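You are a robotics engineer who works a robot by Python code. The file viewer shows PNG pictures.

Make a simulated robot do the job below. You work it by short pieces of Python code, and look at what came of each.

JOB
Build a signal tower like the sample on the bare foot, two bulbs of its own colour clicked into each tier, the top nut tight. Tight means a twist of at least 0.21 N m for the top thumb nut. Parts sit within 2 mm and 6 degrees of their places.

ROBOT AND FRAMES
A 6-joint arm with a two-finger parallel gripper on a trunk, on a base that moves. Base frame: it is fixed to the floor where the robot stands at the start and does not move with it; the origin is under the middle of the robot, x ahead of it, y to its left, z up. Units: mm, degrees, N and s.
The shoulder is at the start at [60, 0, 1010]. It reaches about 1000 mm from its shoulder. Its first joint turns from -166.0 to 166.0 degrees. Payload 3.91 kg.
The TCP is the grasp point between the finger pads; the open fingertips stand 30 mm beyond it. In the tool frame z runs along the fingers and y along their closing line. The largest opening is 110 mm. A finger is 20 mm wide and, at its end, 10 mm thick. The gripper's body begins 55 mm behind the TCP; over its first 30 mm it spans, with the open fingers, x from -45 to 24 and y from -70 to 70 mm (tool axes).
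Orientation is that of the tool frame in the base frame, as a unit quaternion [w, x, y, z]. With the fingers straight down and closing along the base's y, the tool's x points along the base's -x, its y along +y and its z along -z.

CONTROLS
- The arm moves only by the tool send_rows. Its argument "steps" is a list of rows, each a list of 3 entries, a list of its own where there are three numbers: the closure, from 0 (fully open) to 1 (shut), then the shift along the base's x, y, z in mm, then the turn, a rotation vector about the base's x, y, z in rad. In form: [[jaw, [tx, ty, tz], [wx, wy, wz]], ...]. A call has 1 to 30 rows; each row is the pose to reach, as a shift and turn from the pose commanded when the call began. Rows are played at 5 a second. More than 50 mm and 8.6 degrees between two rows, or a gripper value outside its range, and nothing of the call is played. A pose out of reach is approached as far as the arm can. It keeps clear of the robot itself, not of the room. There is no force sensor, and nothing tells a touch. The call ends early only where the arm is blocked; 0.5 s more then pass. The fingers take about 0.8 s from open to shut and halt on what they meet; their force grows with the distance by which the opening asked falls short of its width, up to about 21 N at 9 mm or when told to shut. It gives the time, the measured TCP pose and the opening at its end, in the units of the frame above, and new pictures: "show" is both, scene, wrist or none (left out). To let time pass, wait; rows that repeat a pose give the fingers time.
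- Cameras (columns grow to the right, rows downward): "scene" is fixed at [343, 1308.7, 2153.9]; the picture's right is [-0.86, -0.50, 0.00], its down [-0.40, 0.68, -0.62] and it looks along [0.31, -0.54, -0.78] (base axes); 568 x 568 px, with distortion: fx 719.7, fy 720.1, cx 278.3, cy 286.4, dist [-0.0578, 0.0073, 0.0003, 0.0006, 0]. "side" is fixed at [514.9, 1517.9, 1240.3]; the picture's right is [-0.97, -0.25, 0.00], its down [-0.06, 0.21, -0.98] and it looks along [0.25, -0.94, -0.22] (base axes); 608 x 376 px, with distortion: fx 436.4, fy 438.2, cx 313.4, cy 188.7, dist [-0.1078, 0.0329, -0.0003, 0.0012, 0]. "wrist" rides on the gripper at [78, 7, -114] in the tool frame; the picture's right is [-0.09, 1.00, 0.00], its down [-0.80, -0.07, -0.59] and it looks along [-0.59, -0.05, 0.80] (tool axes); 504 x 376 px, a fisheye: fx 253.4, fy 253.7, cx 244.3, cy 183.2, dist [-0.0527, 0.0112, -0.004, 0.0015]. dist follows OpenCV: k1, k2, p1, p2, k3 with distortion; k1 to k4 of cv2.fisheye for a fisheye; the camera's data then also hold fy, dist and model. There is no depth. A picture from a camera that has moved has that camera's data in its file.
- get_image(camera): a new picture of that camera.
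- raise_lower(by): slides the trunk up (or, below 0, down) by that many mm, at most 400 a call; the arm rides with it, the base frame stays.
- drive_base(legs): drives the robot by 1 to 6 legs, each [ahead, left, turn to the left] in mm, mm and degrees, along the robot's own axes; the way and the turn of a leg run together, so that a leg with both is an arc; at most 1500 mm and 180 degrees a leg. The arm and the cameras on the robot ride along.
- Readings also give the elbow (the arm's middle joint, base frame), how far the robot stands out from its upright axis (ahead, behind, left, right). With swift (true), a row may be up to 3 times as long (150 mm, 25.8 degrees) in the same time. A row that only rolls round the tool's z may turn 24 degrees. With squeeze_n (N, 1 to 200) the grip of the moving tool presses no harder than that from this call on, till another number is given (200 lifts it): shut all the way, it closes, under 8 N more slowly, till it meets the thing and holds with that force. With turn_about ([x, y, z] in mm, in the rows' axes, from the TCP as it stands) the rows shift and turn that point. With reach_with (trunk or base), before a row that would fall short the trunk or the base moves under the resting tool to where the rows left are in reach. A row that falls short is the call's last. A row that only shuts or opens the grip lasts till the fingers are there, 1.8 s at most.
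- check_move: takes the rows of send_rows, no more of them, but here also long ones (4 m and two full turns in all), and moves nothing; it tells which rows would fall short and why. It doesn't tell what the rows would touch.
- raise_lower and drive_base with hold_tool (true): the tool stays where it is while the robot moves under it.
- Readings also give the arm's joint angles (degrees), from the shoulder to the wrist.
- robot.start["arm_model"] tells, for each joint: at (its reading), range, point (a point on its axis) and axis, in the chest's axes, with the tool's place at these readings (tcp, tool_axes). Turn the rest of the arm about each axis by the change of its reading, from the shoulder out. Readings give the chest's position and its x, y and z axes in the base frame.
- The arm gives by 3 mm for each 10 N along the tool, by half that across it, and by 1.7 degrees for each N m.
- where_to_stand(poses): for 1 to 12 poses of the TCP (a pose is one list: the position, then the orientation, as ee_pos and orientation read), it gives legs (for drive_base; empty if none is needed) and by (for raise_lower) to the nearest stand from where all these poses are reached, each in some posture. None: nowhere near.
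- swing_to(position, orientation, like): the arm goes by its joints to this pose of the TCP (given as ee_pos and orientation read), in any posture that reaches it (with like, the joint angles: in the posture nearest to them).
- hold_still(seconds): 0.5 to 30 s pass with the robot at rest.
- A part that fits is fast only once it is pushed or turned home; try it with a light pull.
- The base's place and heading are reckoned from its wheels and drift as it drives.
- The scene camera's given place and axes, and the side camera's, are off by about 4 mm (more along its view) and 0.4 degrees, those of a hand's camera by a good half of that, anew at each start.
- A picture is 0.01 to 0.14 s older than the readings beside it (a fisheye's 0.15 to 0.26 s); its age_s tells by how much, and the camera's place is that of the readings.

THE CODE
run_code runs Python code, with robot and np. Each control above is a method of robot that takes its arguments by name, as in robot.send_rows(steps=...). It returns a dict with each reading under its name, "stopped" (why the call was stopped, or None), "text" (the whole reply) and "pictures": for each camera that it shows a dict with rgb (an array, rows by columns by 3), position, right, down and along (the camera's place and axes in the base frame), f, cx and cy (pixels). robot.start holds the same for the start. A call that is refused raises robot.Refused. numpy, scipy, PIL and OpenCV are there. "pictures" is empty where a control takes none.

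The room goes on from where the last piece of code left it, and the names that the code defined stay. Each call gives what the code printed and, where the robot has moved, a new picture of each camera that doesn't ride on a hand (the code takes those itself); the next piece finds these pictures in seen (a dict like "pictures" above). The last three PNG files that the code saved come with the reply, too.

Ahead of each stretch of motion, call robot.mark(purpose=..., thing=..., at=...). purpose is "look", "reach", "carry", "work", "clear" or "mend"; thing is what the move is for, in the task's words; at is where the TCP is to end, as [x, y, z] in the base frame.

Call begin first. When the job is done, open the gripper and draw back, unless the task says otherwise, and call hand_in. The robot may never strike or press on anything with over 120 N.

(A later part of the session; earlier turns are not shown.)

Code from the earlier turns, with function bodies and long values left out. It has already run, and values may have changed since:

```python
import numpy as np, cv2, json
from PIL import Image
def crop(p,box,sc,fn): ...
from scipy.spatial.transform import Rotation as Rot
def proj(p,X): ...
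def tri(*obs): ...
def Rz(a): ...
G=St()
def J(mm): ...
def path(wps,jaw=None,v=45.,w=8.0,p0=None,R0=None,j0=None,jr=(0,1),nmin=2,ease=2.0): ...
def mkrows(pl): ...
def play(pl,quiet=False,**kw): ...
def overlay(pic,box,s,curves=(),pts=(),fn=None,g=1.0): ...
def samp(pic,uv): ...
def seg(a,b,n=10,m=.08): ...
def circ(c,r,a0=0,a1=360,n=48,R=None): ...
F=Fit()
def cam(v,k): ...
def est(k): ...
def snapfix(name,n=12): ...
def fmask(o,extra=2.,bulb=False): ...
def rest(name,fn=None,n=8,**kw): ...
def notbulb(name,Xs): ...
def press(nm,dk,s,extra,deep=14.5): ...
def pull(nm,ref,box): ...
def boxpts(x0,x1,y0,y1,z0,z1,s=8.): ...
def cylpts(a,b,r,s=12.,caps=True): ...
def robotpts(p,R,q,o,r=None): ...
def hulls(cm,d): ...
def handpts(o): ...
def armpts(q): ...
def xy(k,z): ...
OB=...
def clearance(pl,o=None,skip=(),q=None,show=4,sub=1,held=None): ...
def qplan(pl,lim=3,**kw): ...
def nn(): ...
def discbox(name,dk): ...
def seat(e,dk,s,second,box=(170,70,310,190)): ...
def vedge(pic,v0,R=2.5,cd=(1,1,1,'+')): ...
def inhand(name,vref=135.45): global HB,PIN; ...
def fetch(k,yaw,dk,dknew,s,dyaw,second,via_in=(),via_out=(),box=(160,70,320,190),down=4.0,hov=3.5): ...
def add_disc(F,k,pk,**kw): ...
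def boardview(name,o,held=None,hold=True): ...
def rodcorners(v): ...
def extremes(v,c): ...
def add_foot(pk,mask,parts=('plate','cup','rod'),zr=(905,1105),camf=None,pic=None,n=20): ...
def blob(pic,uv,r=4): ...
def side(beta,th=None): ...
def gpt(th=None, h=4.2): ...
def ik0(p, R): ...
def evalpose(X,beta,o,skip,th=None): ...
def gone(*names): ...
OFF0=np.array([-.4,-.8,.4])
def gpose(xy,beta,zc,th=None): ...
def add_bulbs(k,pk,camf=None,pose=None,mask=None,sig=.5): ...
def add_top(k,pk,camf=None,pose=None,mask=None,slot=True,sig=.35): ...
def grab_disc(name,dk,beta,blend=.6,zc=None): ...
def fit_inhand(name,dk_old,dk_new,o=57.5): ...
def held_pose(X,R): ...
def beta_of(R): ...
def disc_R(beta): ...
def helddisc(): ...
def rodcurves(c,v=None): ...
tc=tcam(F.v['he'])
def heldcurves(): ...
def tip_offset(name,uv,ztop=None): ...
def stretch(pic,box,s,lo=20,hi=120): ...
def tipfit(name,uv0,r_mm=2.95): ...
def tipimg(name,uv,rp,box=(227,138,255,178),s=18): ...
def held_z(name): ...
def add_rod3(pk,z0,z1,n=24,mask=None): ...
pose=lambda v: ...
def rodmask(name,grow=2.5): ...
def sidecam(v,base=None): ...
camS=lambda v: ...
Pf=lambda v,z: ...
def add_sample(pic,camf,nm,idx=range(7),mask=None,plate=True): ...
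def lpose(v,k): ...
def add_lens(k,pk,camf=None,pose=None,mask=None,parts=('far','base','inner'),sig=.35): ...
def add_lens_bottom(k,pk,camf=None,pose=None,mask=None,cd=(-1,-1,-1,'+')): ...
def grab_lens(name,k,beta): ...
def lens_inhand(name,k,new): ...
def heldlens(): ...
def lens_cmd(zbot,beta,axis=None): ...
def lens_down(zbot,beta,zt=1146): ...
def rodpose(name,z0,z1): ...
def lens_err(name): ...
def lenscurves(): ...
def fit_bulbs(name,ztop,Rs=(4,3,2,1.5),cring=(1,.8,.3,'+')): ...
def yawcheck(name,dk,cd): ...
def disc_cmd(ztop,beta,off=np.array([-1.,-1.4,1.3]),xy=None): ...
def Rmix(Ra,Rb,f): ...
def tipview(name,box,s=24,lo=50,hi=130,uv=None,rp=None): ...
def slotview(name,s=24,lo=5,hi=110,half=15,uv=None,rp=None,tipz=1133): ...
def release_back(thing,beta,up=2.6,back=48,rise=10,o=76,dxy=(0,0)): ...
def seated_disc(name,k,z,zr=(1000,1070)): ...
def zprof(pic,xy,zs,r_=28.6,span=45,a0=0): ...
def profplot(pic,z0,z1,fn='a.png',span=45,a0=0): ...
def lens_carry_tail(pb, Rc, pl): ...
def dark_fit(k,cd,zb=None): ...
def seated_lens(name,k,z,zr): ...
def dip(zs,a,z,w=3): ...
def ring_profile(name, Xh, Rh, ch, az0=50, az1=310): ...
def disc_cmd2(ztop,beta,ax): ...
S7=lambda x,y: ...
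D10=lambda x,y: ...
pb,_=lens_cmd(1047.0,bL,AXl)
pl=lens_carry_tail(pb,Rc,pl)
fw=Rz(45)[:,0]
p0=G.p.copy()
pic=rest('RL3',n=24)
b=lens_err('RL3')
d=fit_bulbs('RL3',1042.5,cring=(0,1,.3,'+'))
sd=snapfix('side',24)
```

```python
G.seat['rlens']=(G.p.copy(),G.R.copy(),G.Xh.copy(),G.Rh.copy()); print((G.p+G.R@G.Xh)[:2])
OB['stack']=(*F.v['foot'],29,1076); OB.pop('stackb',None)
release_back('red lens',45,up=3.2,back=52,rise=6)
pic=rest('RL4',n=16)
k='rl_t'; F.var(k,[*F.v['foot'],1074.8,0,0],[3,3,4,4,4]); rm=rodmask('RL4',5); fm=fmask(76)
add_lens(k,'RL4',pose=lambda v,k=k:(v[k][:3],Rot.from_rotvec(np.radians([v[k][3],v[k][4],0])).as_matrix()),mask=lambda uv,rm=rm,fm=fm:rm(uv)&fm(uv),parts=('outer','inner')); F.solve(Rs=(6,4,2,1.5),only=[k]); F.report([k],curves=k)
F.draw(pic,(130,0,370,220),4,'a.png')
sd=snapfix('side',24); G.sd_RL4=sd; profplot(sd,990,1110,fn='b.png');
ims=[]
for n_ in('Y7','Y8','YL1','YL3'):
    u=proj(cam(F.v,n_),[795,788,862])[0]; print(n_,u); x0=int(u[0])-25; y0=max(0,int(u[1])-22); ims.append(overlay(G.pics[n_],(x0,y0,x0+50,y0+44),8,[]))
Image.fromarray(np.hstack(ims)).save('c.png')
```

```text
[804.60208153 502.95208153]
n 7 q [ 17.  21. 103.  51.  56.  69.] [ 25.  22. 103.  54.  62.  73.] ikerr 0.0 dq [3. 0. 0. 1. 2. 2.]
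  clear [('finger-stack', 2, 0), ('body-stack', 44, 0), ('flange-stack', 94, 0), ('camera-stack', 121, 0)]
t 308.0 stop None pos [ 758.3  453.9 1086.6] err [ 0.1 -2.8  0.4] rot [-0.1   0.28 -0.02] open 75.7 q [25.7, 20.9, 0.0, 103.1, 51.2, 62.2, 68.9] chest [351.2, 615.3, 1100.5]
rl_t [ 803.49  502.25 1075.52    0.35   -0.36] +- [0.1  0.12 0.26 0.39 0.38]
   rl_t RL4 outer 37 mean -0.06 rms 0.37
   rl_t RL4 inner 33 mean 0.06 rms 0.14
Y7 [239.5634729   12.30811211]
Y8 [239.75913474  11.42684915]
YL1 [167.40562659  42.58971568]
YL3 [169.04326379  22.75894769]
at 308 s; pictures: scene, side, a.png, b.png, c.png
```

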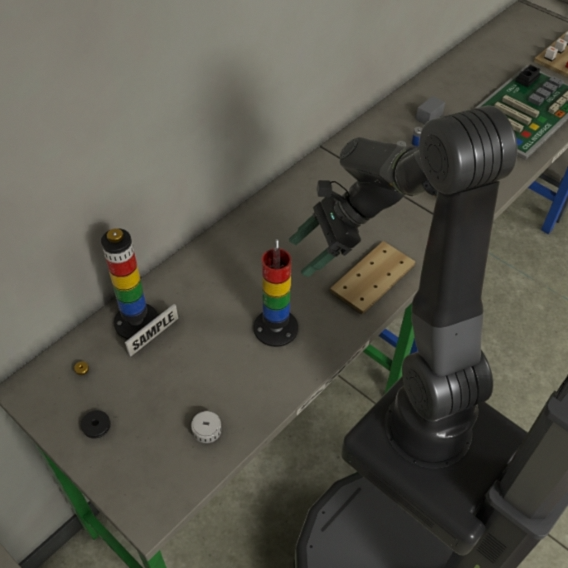

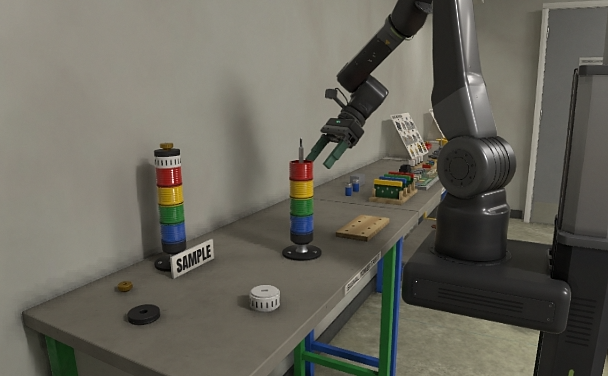

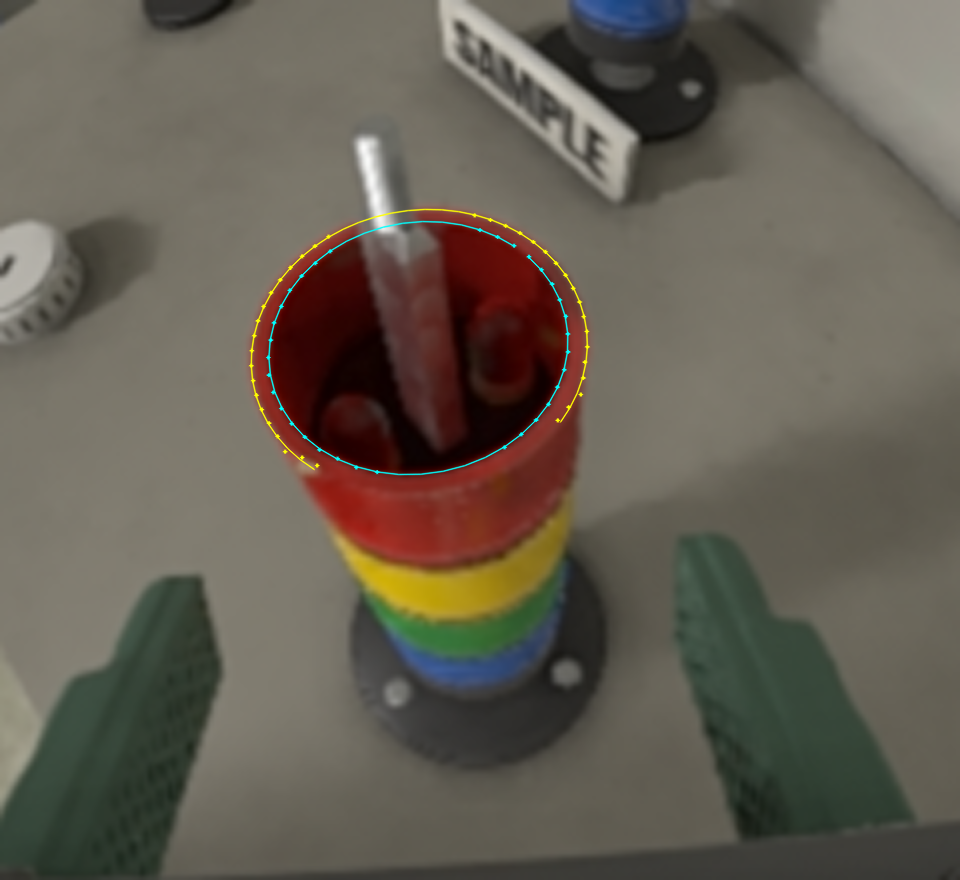

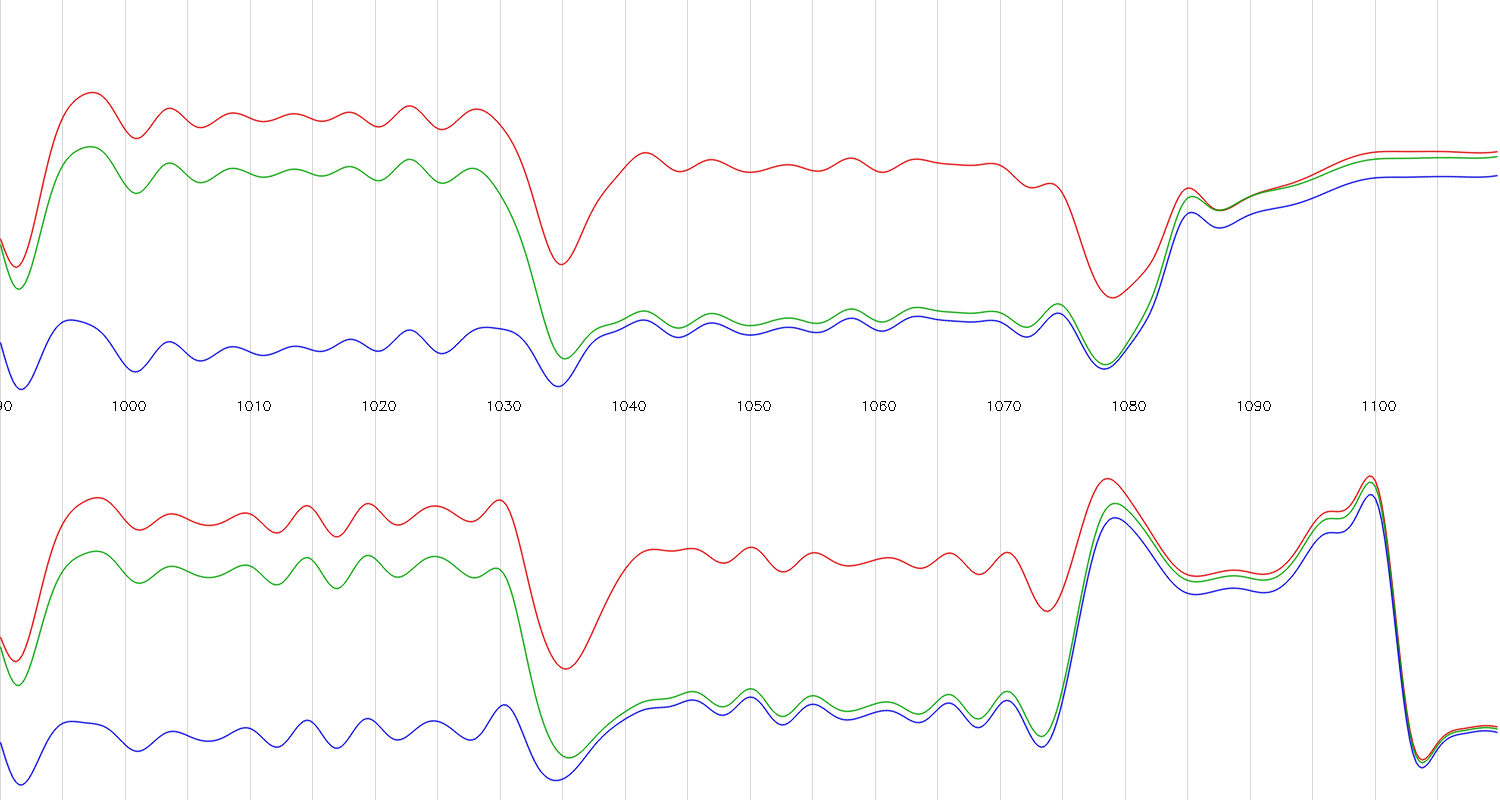

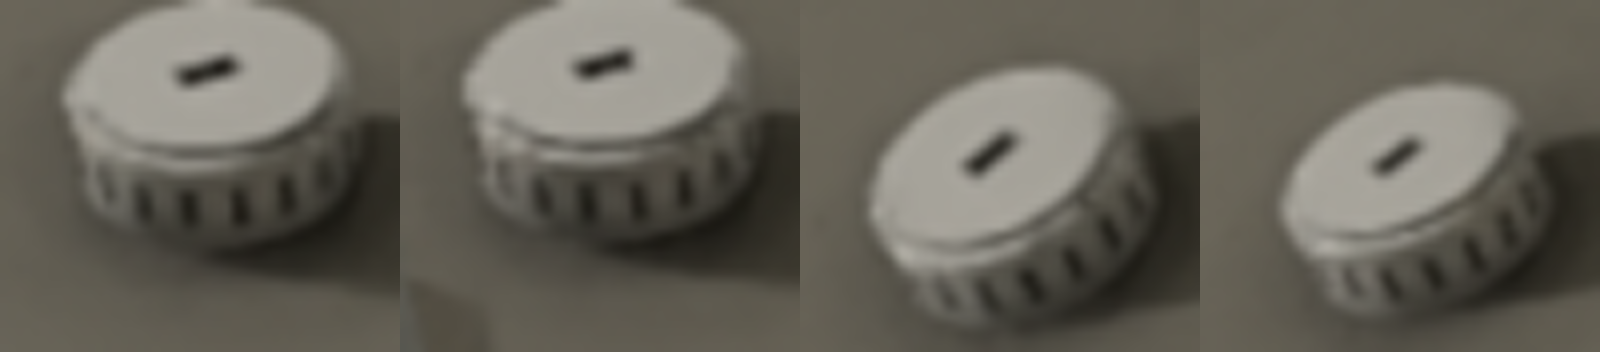

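```python
def blob_axis(name,ztop,xy):
    pic=G.pics[name]; c=cam(F.v,name); g=np.arange(-12,12.01,.25); X,Y=np.meshgrid(g,g); P=np.c_[X.ravel()+xy[0],Y.ravel()+xy[1],np.full(X.size,ztop)]
    I=samp(pic,proj(c,P)[None])[0].mean(1); w=np.clip(np.percentile(I,70)*.85-I,0,None); m=(P[:,:2]*w[:,None]).sum(0)/w.sum(); D=P[:,:2]-m; Cv=(D*w[:,None]).T@D/w.sum()
    ev,V=np.linalg.eigh(Cv); return m,np.degrees(np.arctan2(V[1,1],V[0,1]))%180,np.sqrt(12*ev)
obs=[]
for n_ in('Y7','Y8','YL1','YL2','YL3','RL4','RL1','Y5','Y4'):
    c=cam(F.v,n_); u=proj(c,[795,788,872])[0]
    if 3<u[1]<200:
        m,a,l=blob_axis(n_,872,(795,788)); m,a,l=blob_axis(n_,872,m); print(n_,m.round(1),round(a,1),l.round(1)); obs.append((c,proj(c,[*m,872])[0]))
print(tri(*obs))
sc=snapfix('scene',8); crop(sc,(180,400,235,455),14,'a.png'); crop(sd,(240,275,290,320),16,'b.png')
```

```text
Y7 [795.6 787.7] 23.5 [ 6.3 11.8]
Y8 [794.6 787.5] 24.0 [ 6.3 11.2]
YL1 [794.8 789.4] 22.3 [ 6.3 11.5]
YL2 [797.4 788.7] 23.0 [ 6.4 11.7]
YL3 [796.2 787.7] 24.2 [ 6.5 11. ]
RL4 [795.6 788.8] 24.1 [ 6.4 10.9]
RL1 [796.7 788.7] 20.9 [ 6.4 11.6]
Y5 [796.1 788.1] 21.0 [ 6.3 11.4]
Y4 [797.1 789.4] 23.4 [ 6.5 11.2]
(array([796.02082105, 789.71105572, 870.73199243]), [0.37531369608867077, 0.978807480727615, 0.8247349656968769, 0.8569369182469018, 0.20917088526566877, 0.1752233120364884, 0.4178139585525594, 0.23887098374308005, 0.5454111913863714])
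at 308 s; pictures: a.png, b.png
```

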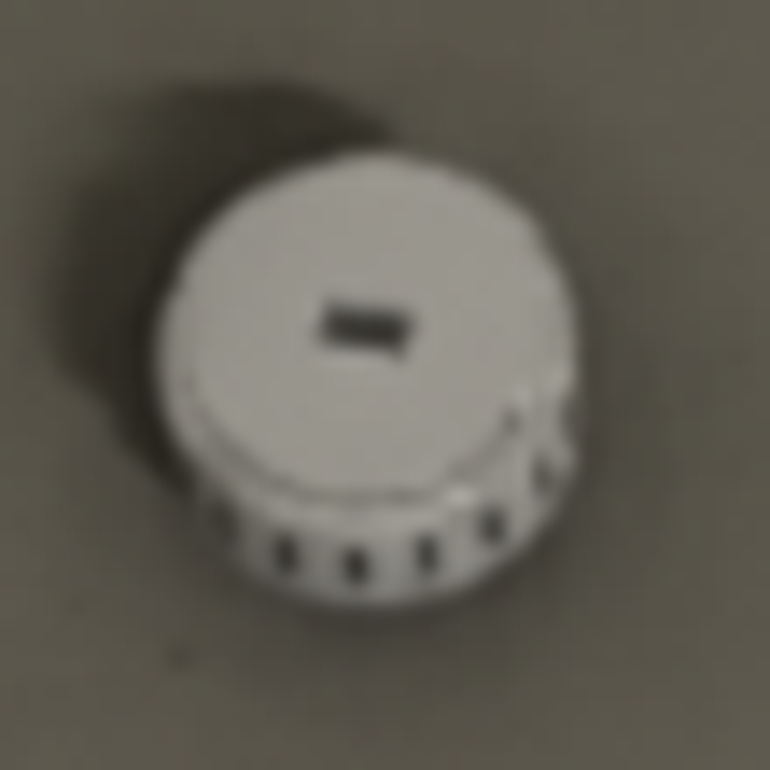

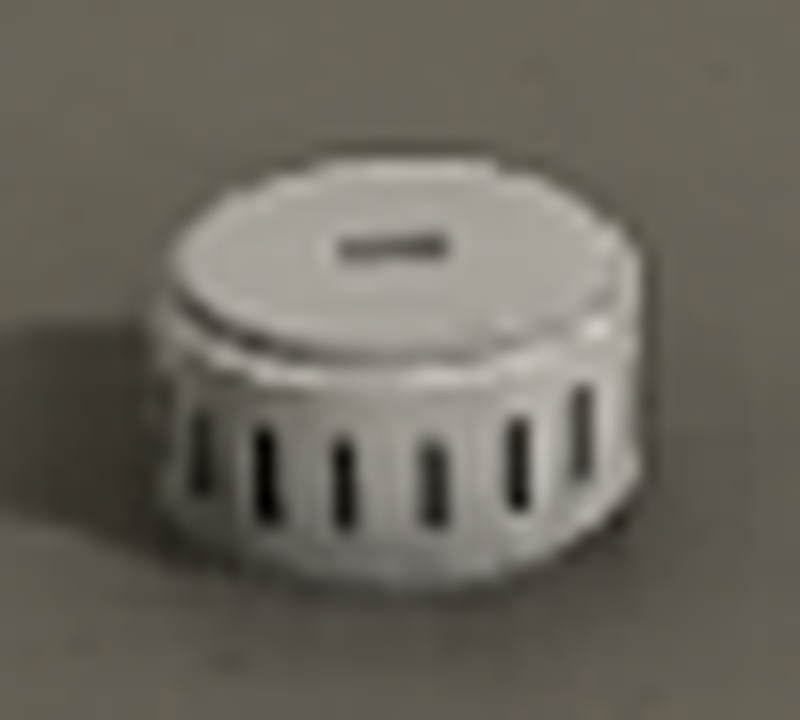

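```python
F.v['buz0']=np.array([796.,789.,-67.]); OB['buzzer']=(796,789,29,873)
print(G.p)
for b_ in(38.5,48,58,68):
    pg,Rg=gpose(F.v['buz0'],b_,850); ph=pg-OFF0+[0,0,28]
    pl=path([(np.array([700,480,1090.]),side(46)),(np.array([695,595,1070.]),side(b_*.4+27)),(np.array([750,720,980.]),side(b_)),(ph,Rg),(pg,Rg)],v=42)
    print(b_); L,qs=clearance(pl,o=76,show=7); print(qs[-1].round(), robot.check_move(steps=mkrows(pl))['text'][:200])
    pt=np.array([803,501,1165.])-side(b_+54.5)@np.array([3,0,17]); pl2=path([(pg+[0,0,50],Rg),(np.array([790,680,1100.]),side(b_+20)),(pt+[0,50,25],side(b_+50)),(pt+[0,0,10],side(b_+54.5)),(pt-[0,0,62],side(b_+54.5))],p0=pg,R0=Rg)
    L,q2=clearance(pl2,o=57,show=5,q=qs[-1,:7]); print(q2[-1].round())
```

```text
[ 758.24412576  456.7375253  1086.1796248 ]
38.5
n 14 q [-21.   7. 105.  51.  27.   5.] [ 28.  54. 126. 145.  63.  74.] ikerr 0.0 dq [ 9.  7.  5. 15.  8. 14.]
  clear [('finger-buzzer', 9, 12), ('finger-table', 9, 13), ('finger-stack', 21, 0), ('finger-rod', 43, 0), ('body-table', 48, 13), ('body-buzzer', 48, 13), ('body-rod', 69, 4)]
[-21.  54.   0. 119. 145.  38.   5.   0.] every row is in reach
n 15 q [-24.  14.  79.  37.  22.   8.] [ 13.  51. 119. 144.  98.  85.] ikerr 0.0 dq [ 6.  9.  7. 27. 12. 27.]
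  clear [('finger-buzzer', 9, 0), ('finger-stack', 12, 14), ('finger-table', 22, 0), ('finger-rod', 31, 12), ('body-rod', 44, 14)]
[13. 32.  0. 83. 37. 90. 53.  0.]
48
n 14 q [-21.   8. 105.  51.  30.  13.] [ 28.  53. 125. 128.  63.  71.] ikerr 0.0 dq [ 8.  7.  5. 11.  7. 10.]
  clear [('finger-buzzer', 9, 12), ('finger-table', 9, 13), ('finger-stack', 21, 0), ('finger-rod', 43, 0), ('body-table', 48, 13), ('body-buzzer', 48, 13), ('body-rod', 65, 4)]
[-19.  53.   0. 115. 128.  36.  13.   0.] every row is in reach
n 15 q [-23.  17.  75.  34.  27.  17.] [ 11.  51. 115. 126. 103.  78.] ikerr 0.0 dq [ 5.  9.  7. 20. 11. 19.]
  clear [('finger-buzzer', 9, 0), ('finger-stack', 12, 14), ('finger-table', 22, 0), ('finger-rod', 31, 12), ('body-rod', 44, 14)]
[11. 34.  0. 80. 34. 95. 47.  0.]
58
n 14 q [-20.   9. 105.  51.  33.  23.] [ 28.  52. 123. 110.  63.  68.] ikerr 0.0 dq [8. 6. 5. 8. 5. 9.]
  clear [('finger-buzzer', 9, 12), ('finger-table', 9, 13), ('finger-stack', 21, 0), ('finger-rod', 43, 0), ('body-table', 48, 13), ('body-buzzer', 48, 13), ('body-stack', 61, 5)]
[-19.  52.   0. 111. 110.  35.  23.   0.] every row is in reach
n 15 q [-22.  20.  72.  30.  32.  27.] [  9.  50. 111. 108. 108.  73.] ikerr 0.0 dq [ 4.  8.  7. 14. 11. 15.]
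  clear [('finger-buzzer', 9, 0), ('finger-stack', 12, 14), ('finger-table', 22, 0), ('finger-rod', 31, 12), ('body-rod', 44, 14)]
[  9.  36.   0.  77.  30. 100.  42.   0.]
68
n 14 q [-21.  10. 105.  51.  37.  31.] [ 28.  52. 121.  95.  63.  68.] ikerr 0.0 dq [7. 6. 5. 6. 4. 7.]
  clear [('finger-buzzer', 9, 12), ('finger-table', 9, 13), ('finger-stack', 21, 0), ('finger-rod', 43, 0), ('body-table', 48, 13), ('body-buzzer', 48, 13), ('body-stack', 56, 7)]
[-19.  52.   0. 107.  95.  38.  31.   0.] every row is in reach
n 15 q [-22.  22.  70.  26.  37.  34.] [  7.  50. 108.  93. 112.  68.] ikerr 0.0 dq [ 4.  7.  7. 10. 10. 11.]
  clear [('finger-buzzer', 9, 0), ('finger-stack', 12, 14), ('finger-table', 22, 0), ('finger-rod', 31, 12), ('body-rod', 44, 14)]
[  7.  38.   0.  74.  26. 103.  36.   0.]
at 308 s; pictures: scene, side
```

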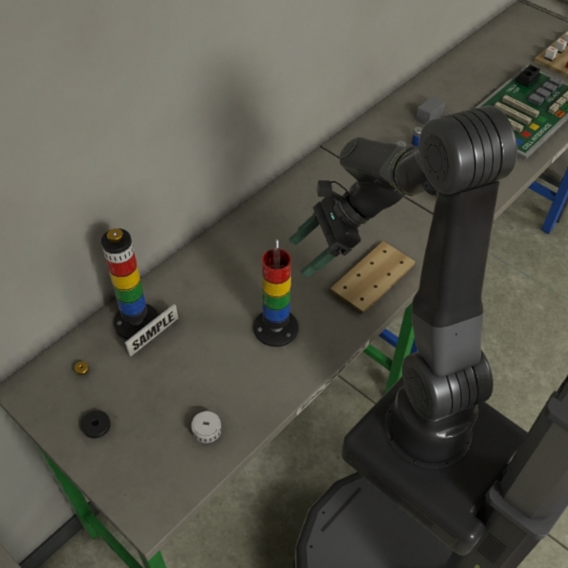

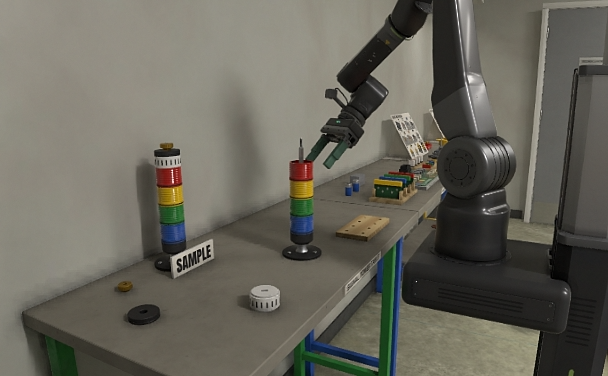

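```python
bB=46.; ZB=851.
pg,Rg=gpose(F.v['buz0'],bB,ZB); ph=pg-OFF0+[0,0,28]
pl=path([(np.array([700,476,1088.]),side(46)),(np.array([695,595,1070.]),side(48)),(np.array([750,720,980.]),side(47)),(ph,Rg)],v=38)
robot.mark(purpose='reach',thing='buzzer',at=[float(x) for x in pg])
qplan(pl,o=76,show=6); play(pl)
pic=rest('Zh',n=16)
F.var('zg',[871.8,25.3,28.7,6.4,3.3],[1.5,.5,.5,.3,.3])
def add_buz(k,pk,mask=None,pose=None,outer=True):
    pic=G.pics[pk]; pose=pose or (lambda v:(np.array([v[k][0],v[k][1],v['zg'][0]]),Rz(v[k][2])))
    X,R=pose(F.v); cl=R.T@(cam(F.v,pk)['position']-X); az=np.degrees(np.arctan2(cl[1],cl[0])); nm=k+' '+pk+' '
    def mk(f):
        def g(v):
            X,R=pose(v); return proj(cam(v,pk),X+f(v['zg'])@R.T)
        return g
    if outer: F.curve(pic,mk(lambda g:circ([0,0,-2.5],g[2],az+30,az+330,50)),sig=.4,mask=mask,name=nm+'rim',cdir=(1,1,1,'+'))
    for s in(-1,1):
        F.curve(pic,mk(lambda g,s=s:seg([s*g[4],-s*g[3],0],[s*g[4],s*g[3],0],8,.15)),sig=.25,mask=mask,name=nm+'slotL',cdir=(-1,-1,-1,'+'))
        F.curve(pic,mk(lambda g,s=s:seg([s*g[4],s*g[3],0],[-s*g[4],s*g[3],0],4,.3)),sig=.25,mask=mask,name=nm+'slotS',cdir=(-1,-1,-1,'+'))
m,a,l=blob_axis('Zh',872,(796,789)); m,a,l=blob_axis('Zh',872,m); print(m,a,l)
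F.var('buz1',[m[0],m[1],a-90],[2,2,4]); add_buz('buz1','Zh',mask=fmask(76)); F.solve(Rs=(3,2,1.5),only=['buz1','zg']); F.report(['buz1','zg'],curves='buz1')
F.draw(pic,(170,90,320,220),7,'a.png',g=1)
```

```text
n 14 q [-21.   9. 105.  51.  30.  19.] [ 28.  47. 124. 127.  63.  70.] ikerr 0.0 dq [ 7.  6.  4. 11.  7. 10.]
  clear [('finger-buzzer', 10, 13), ('finger-stack', 21, 0), ('finger-table', 38, 13), ('finger-rod', 43, 0), ('body-rod', 63, 4), ('body-stack', 64, 5)]
t 312.2 stop None pos [788.4 778.3 909.3] err [ 1.5 -1.7  2.2] rot [-0.18 -0.07 -0.24] open 75.7 q [-20.0, 46.5, 0.0, 116.4, 125.5, 31.9, 20.0] chest [352.2, 617.6, 1100.6]
[797.93158007 788.91322411] 29.385818572558577 [ 6.98996732 13.79117049]
buz1 [797.08 789.52 -71.51] +- [0.14 0.25 0.95]
zg [872.63  25.3   28.87   6.69   3.65] +- [1.31 0.5  0.22 0.08 0.06]
   buz1 Zh rim 46 mean -0.08 rms 0.52
   buz1 Zh slotL 8 mean 0.08 rms 0.18
   buz1 Zh slotS 4 mean -0.07 rms 0.22
   buz1 Zh slotL 8 mean -0.11 rms 0.36
   buz1 Zh slotS 4 mean 0.07 rms 0.14
at 313 s; pictures: scene, side, a.png
```

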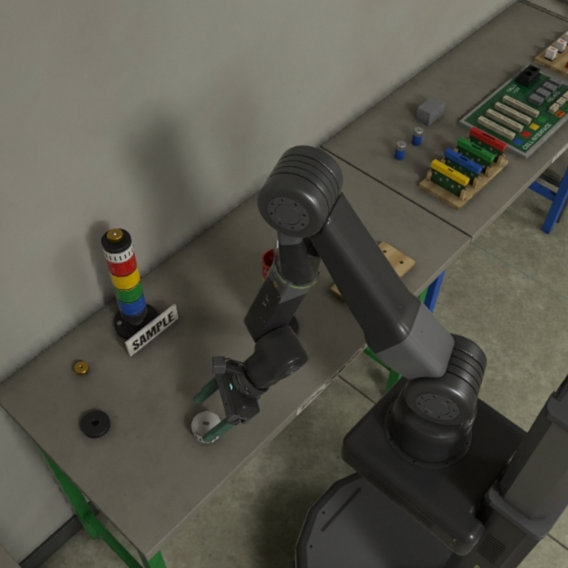

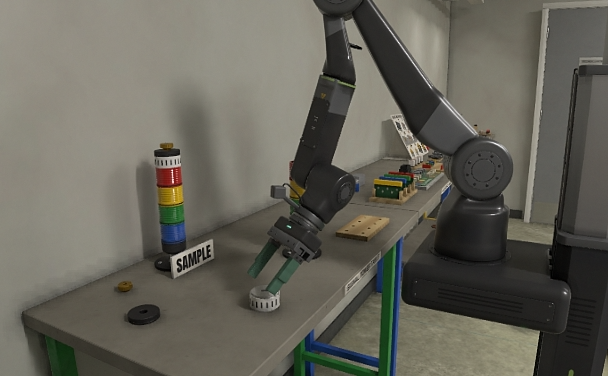

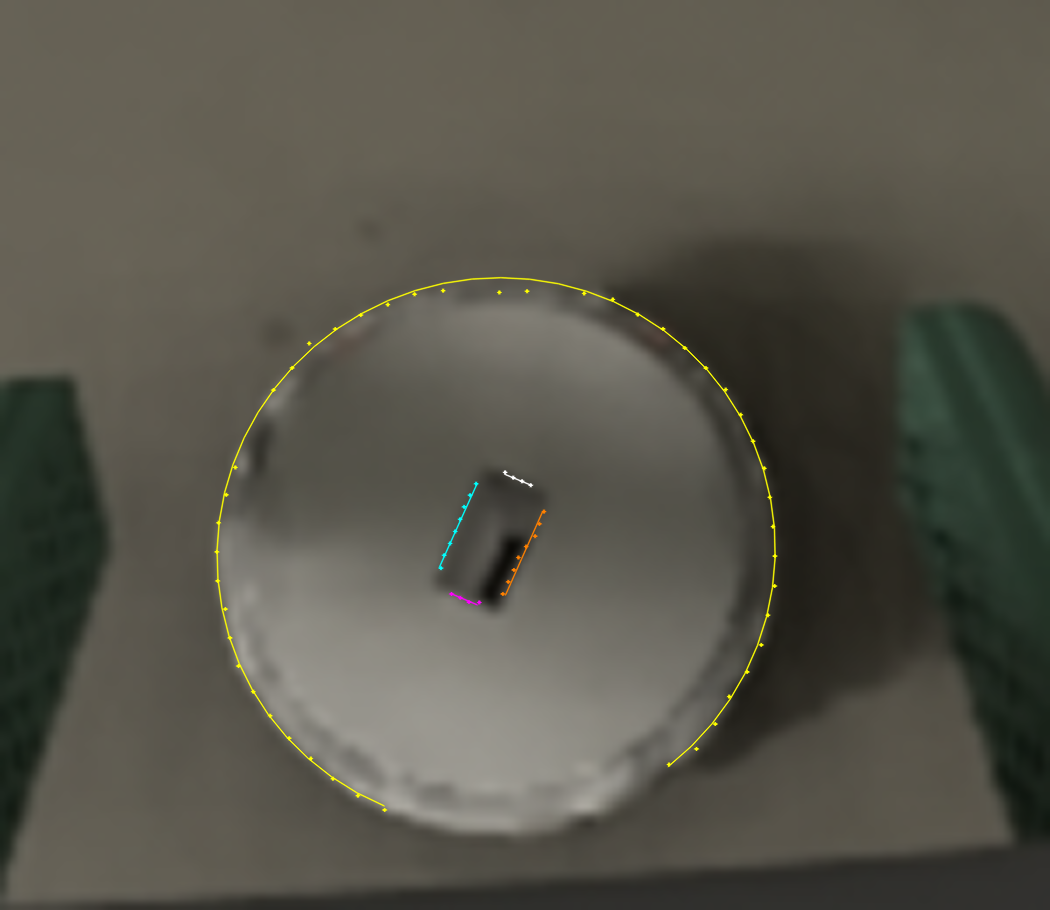

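```python
ph_,Rh_=est('Zh'); pg,Rg=gpose(F.v['buz1'],bB,ZB); off=OFF0+.6*(ph_-G.p-OFF0); off[2]=1.2
pc=pg-off; Rc=G.R
pl=path([(pc+[0,0,12],Rc),(pc,Rc)],jaw=J(68),v=13); pl+=[(J(50),pc,Rc),(1.,pc,Rc)]; play(pl)
pic=rest('Zg',n=32)
F.var('buz2',F.v['buz1'],[2,2,5]); add_buz('buz2','Zg',mask=fmask(57,extra=1)); F.solve(Rs=(3,2,1.5),only=['buz2','d_Zg']); F.report(['buz2','d_Zg'],curves='buz2')
F.draw(pic,(180,100,300,220),8,'a.png',g=.8)
Image.fromarray(stretch(pic,(180,100,300,220),8,10,120)).save('b.png')
```

```text
t 314.5 stop None pos [787.3 780.4 879.6] err [ 0.9 -0.   1.3] rot [-0.22 -0.09 -0.15] open 57.2 q [-19.1, 52.7, 0.0, 116.3, 131.6, 36.0, 11.5] chest [352.2, 617.7, 1100.6]
buz2 [796.5  788.99 -70.04] +- [0.49 0.49 0.84]
d_Zg [ 0.04  0.03  0.83  0.06 -0.   -0.  ] +- [0.49 0.49 0.26 0.1  0.1  0.1 ]
   buz2 Zg rim 29 mean -0.09 rms 0.40
   buz2 Zg slotL 8 mean -0.06 rms 0.14
   buz2 Zg slotS 3 mean 0.10 rms 0.45
   buz2 Zg slotL 8 mean -0.48 rms 0.56
   buz2 Zg slotS 4 mean 0.07 rms 0.13
at 315 s; pictures: scene, side, a.png, b.png
```

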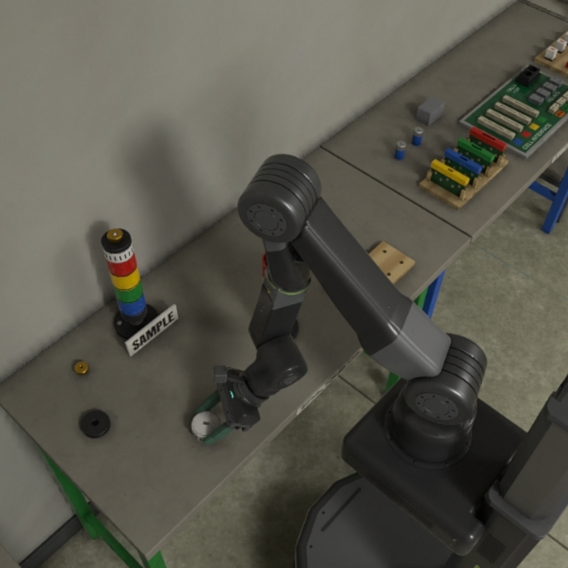

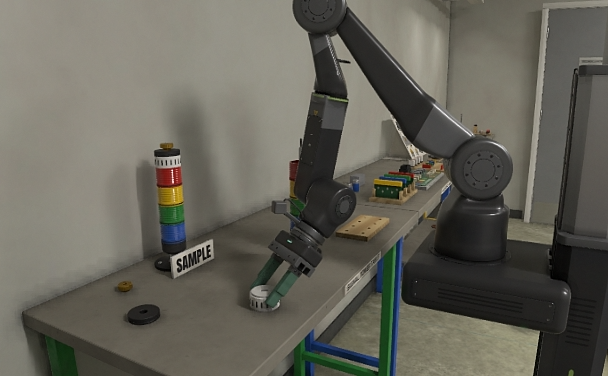

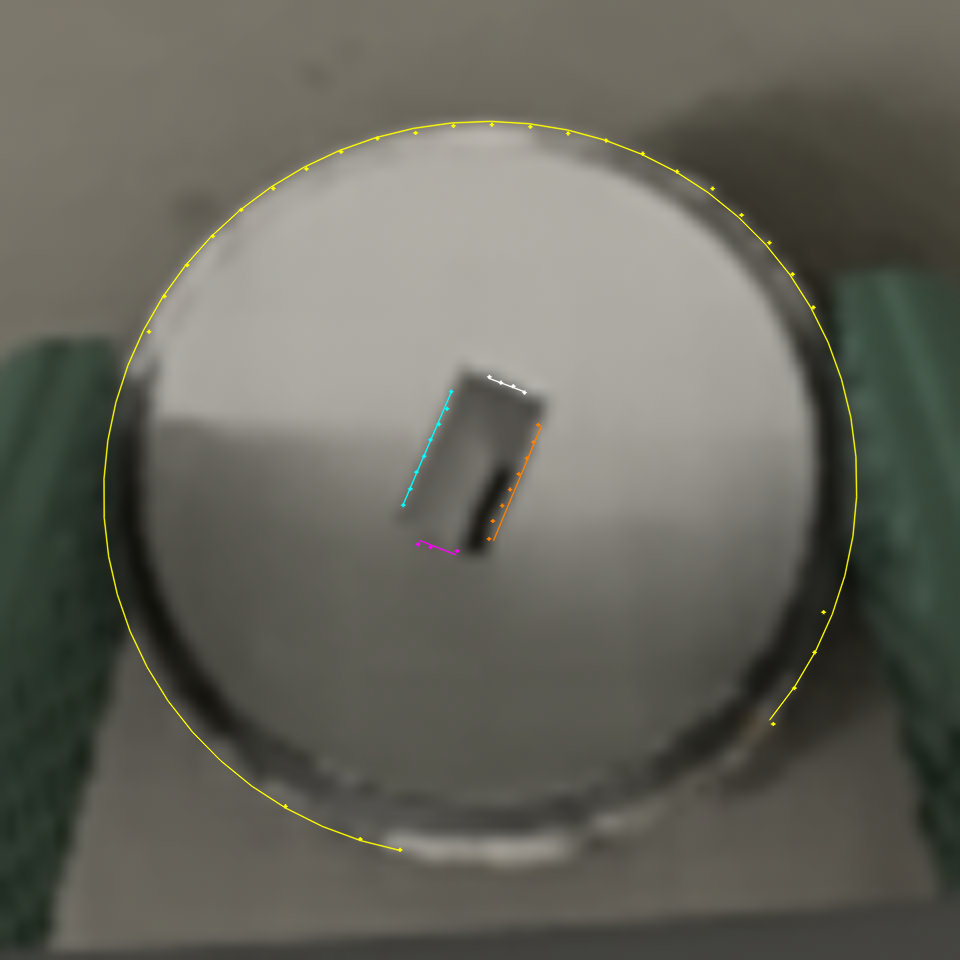

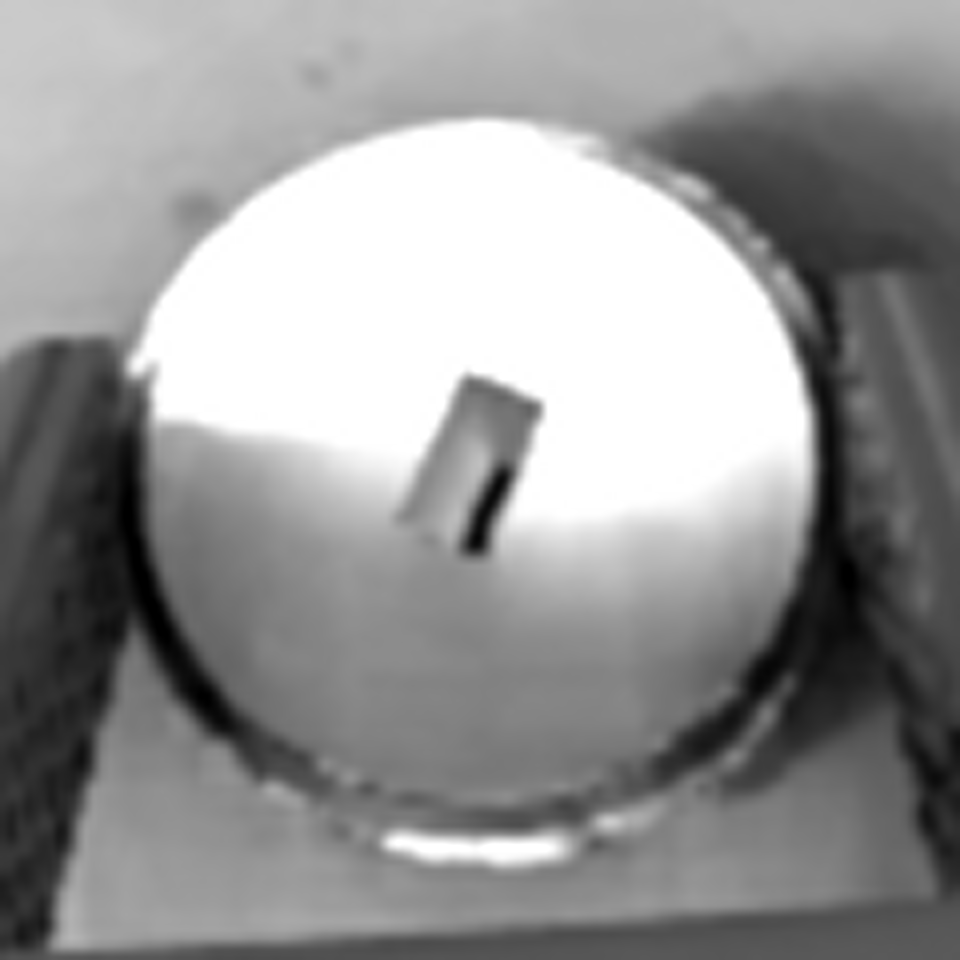

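```python
F.var('zg',[871.9,25.3,28.7,6.5,3.4],[.01,.5,.3,.3,.3])
F.solve(Rs=(2,1.5,1.5),only=['buz1','buz2','d_Zg','d_Zh','zg']); F.report(['buz1','buz2','d_Zg','d_Zh','zg'],curves='buz2')
c=cam(F.v,'Zg'); X=np.array([*F.v['buz2'][:2],871.9]); R=Rz(F.v['buz2'][2]+.7); G.Xh=(X-c['tp'])@c['tR']; G.Rh=c['tR'].T@R; print('in hand',G.Xh.round(2))
BH=30.3
def heldbuz(): return G.Xh+cylpts([0,0,-BH],[0,0,0],29,8)@G.Rh.T
def heldcurves():
    sl=np.array([[3.3,6.4,0],[-3.3,6.4,0],[-3.3,-6.4,0],[3.3,-6.4,0],[3.3,6.4,0]])
    return [proj(tc,G.Xh+P@G.Rh.T) for P in(circ([0,0,-2.5],28.7),sl,sl-[0,0,BH])]
Image.fromarray(slotview('Zg',lo=5,hi=140,half=17,s=20)).save('a.png')
gone('buzzer')
AXz=(804.6,501.75)
pt,Rc=disc_cmd2(1133+3.5+BH,103,AXz); print(pt,beta_of(Rc))
pl=path([(G.p+[0,-2,36],Rmix(G.R,Rc,.06)),(np.array([790,725,1010.]),Rmix(G.R,Rc,.36)),(np.array([795,640,1140.]),Rmix(G.R,Rc,.66)),(pt+[-3,62,19],Rmix(G.R,Rc,.9)),(pt+[0,12,20],Rmix(G.R,Rc,.99)),(pt+[0,0,12],Rc)],v=36,w=6)
pl=pl[:-1]+[(1.,pt+[0,0,z],Rc) for z in(11,5,1,0)]
L,qs=clearance(pl[:-3],o=57,held=heldbuz(),show=8); print([(round(p[0]),round(p[1]),round(p[2])) for j,p,R in pl])
print(robot.check_move(steps=mkrows(pl))['text'][:200])
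```

```text
buz1 [797.14 789.55 -72.19] +- [0.49 0.5  0.97]
buz2 [796.51 789.07 -71.07] +- [0.49 0.49 0.79]
d_Zg [ 0.04  0.03  0.35  0.06  0.   -0.  ] +- [0.49 0.49 0.37 0.1  0.1  0.1 ]
d_Zh [ 0.05 -0.04 -0.43  0.02 -0.    0.01] +- [0.49 0.49 0.41 0.1  0.1  0.1 ]
zg [871.9   25.3   28.88   6.73   3.55] +- [0.01 0.5  0.07 0.05 0.03]
   buz2 Zg rim 28 mean -0.01 rms 0.37
   buz2 Zg slotL 8 mean 0.05 rms 0.13
   buz2 Zg slotS 2 mean -0.21 rms 0.50
   buz2 Zg slotL 8 mean -0.24 rms 0.33
   buz2 Zg slotS 4 mean 0.04 rms 0.10
in hand [ 3.44 -0.19 14.34]
[ 807.71212121  489.68713193 1173.38899014] 103.45806046544926
n 15 q [-20.  19.  74.  35.  31.  15.] [ 11.  51. 116. 128. 104.  71.] ikerr 0.0 dq [ 3.  7.  5. 20.  8. 17.]
  clear [('held-table', 10, 0), ('held-rod', 11, 14), ('finger-table', 20, 0), ('finger-rod', 28, 14), ('wrist-rod', 47, 6), ('body-rod', 52, 9), ('body-table', 59, 0), ('body-stack', 61, 6)]
[(786, 780, 889), (786, 778, 918), (787, 765, 951), (789, 745, 980), (790, 725, 1010), (791, 707, 1041), (792, 690, 1072), (793, 671, 1103), (794, 649, 1131), (797, 623, 1155), (800, 594, 1177), (804, 562, 1191), (807, 526, 1193), (808, 498, 1192), (808, 490, 1184), (808, 490, 1178), (808, 490, 1174), (808, 490, 1173)]
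every row is in reach
at 315 s; pictures: scene, side, a.png
```

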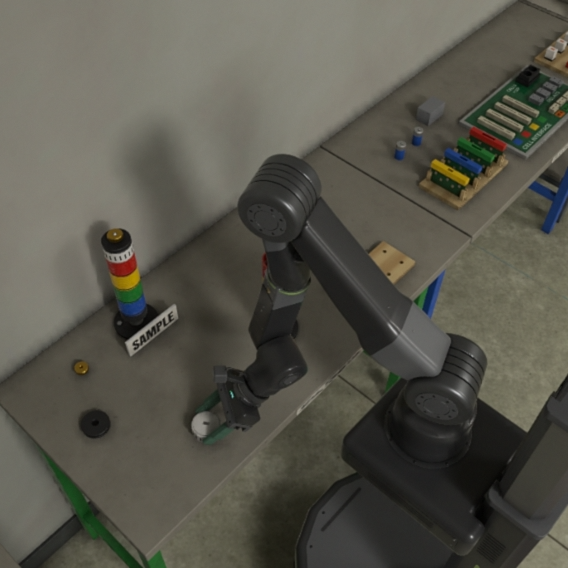

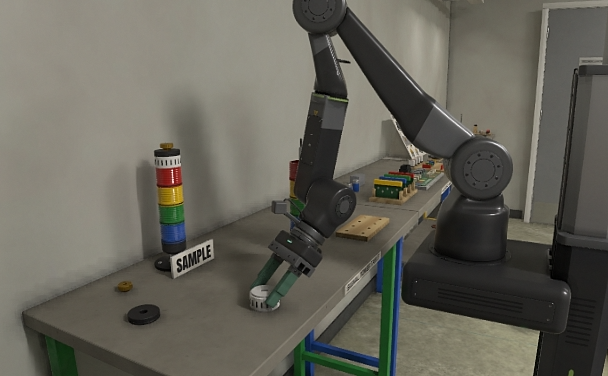

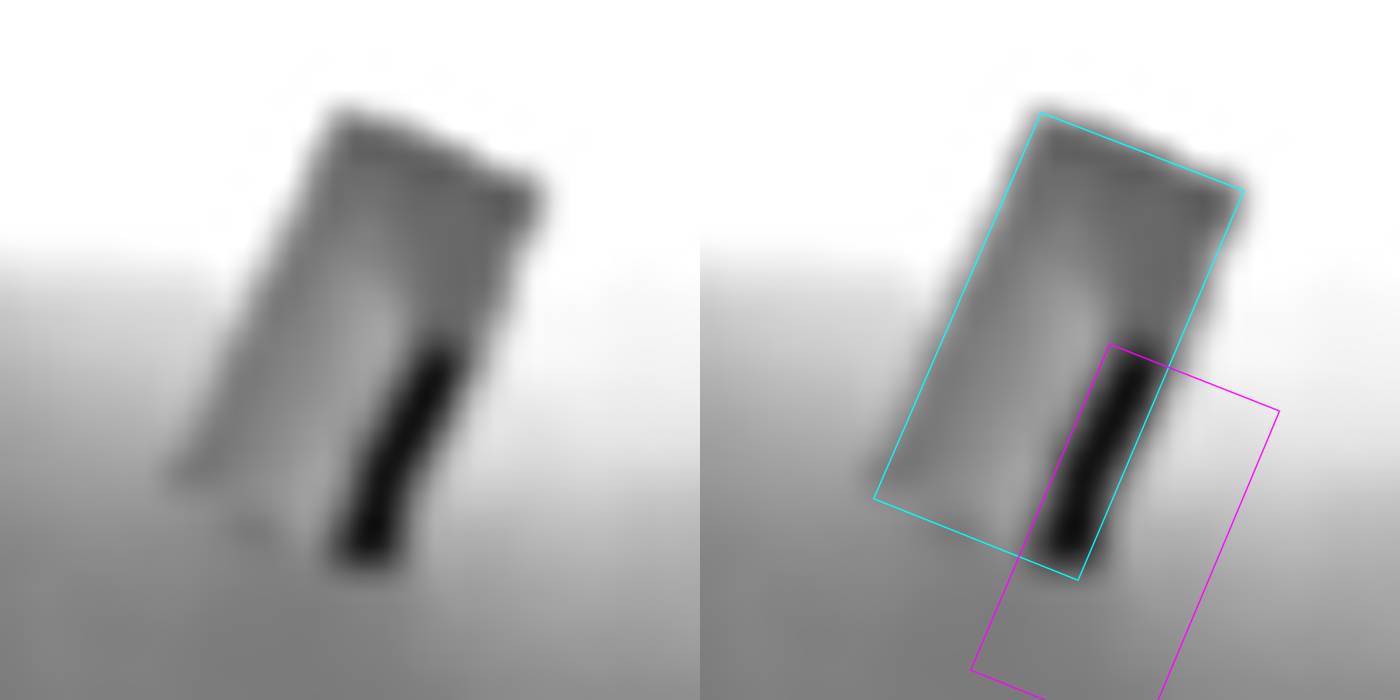

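```python
robot.mark(purpose='carry',thing='buzzer',at=[float(x) for x in disc_cmd2(1103.3,103,AXz)[0]])
play(pl)
pic=rest('Z4',n=32); print(held_z('Z4'))
Image.fromarray(slotview('Z4',lo=20,hi=150,half=19,s=18)).save('a.png')
overlay(pic,(180,100,300,220),7,heldcurves(),fn='b.png',g=1);
c=cam(F.v,'Z4'); print(tip_offset('Z4',proj(c,[*F.v['foot'],1133])[0]))
sd=snapfix('side',32); G.sd_Z4=sd; crop(sd,(280,115,325,170),16,'c.png')
```

```text
t 319.6 stop None pos [ 809.2  488.9 1174.9] err [ 1.5 -0.8  1.5] rot [-0.11  0.08 -0.08] open 57.2 q [11.5, 29.7, 0.0, 75.0, 34.3, 103.2, 51.5] chest [353.1, 616.0, 1099.9]
1167.0996490559255
[-1.77892514 -0.0560946   0.        ]
at 320 s; pictures: scene, side, a.png, b.png, c.png
```

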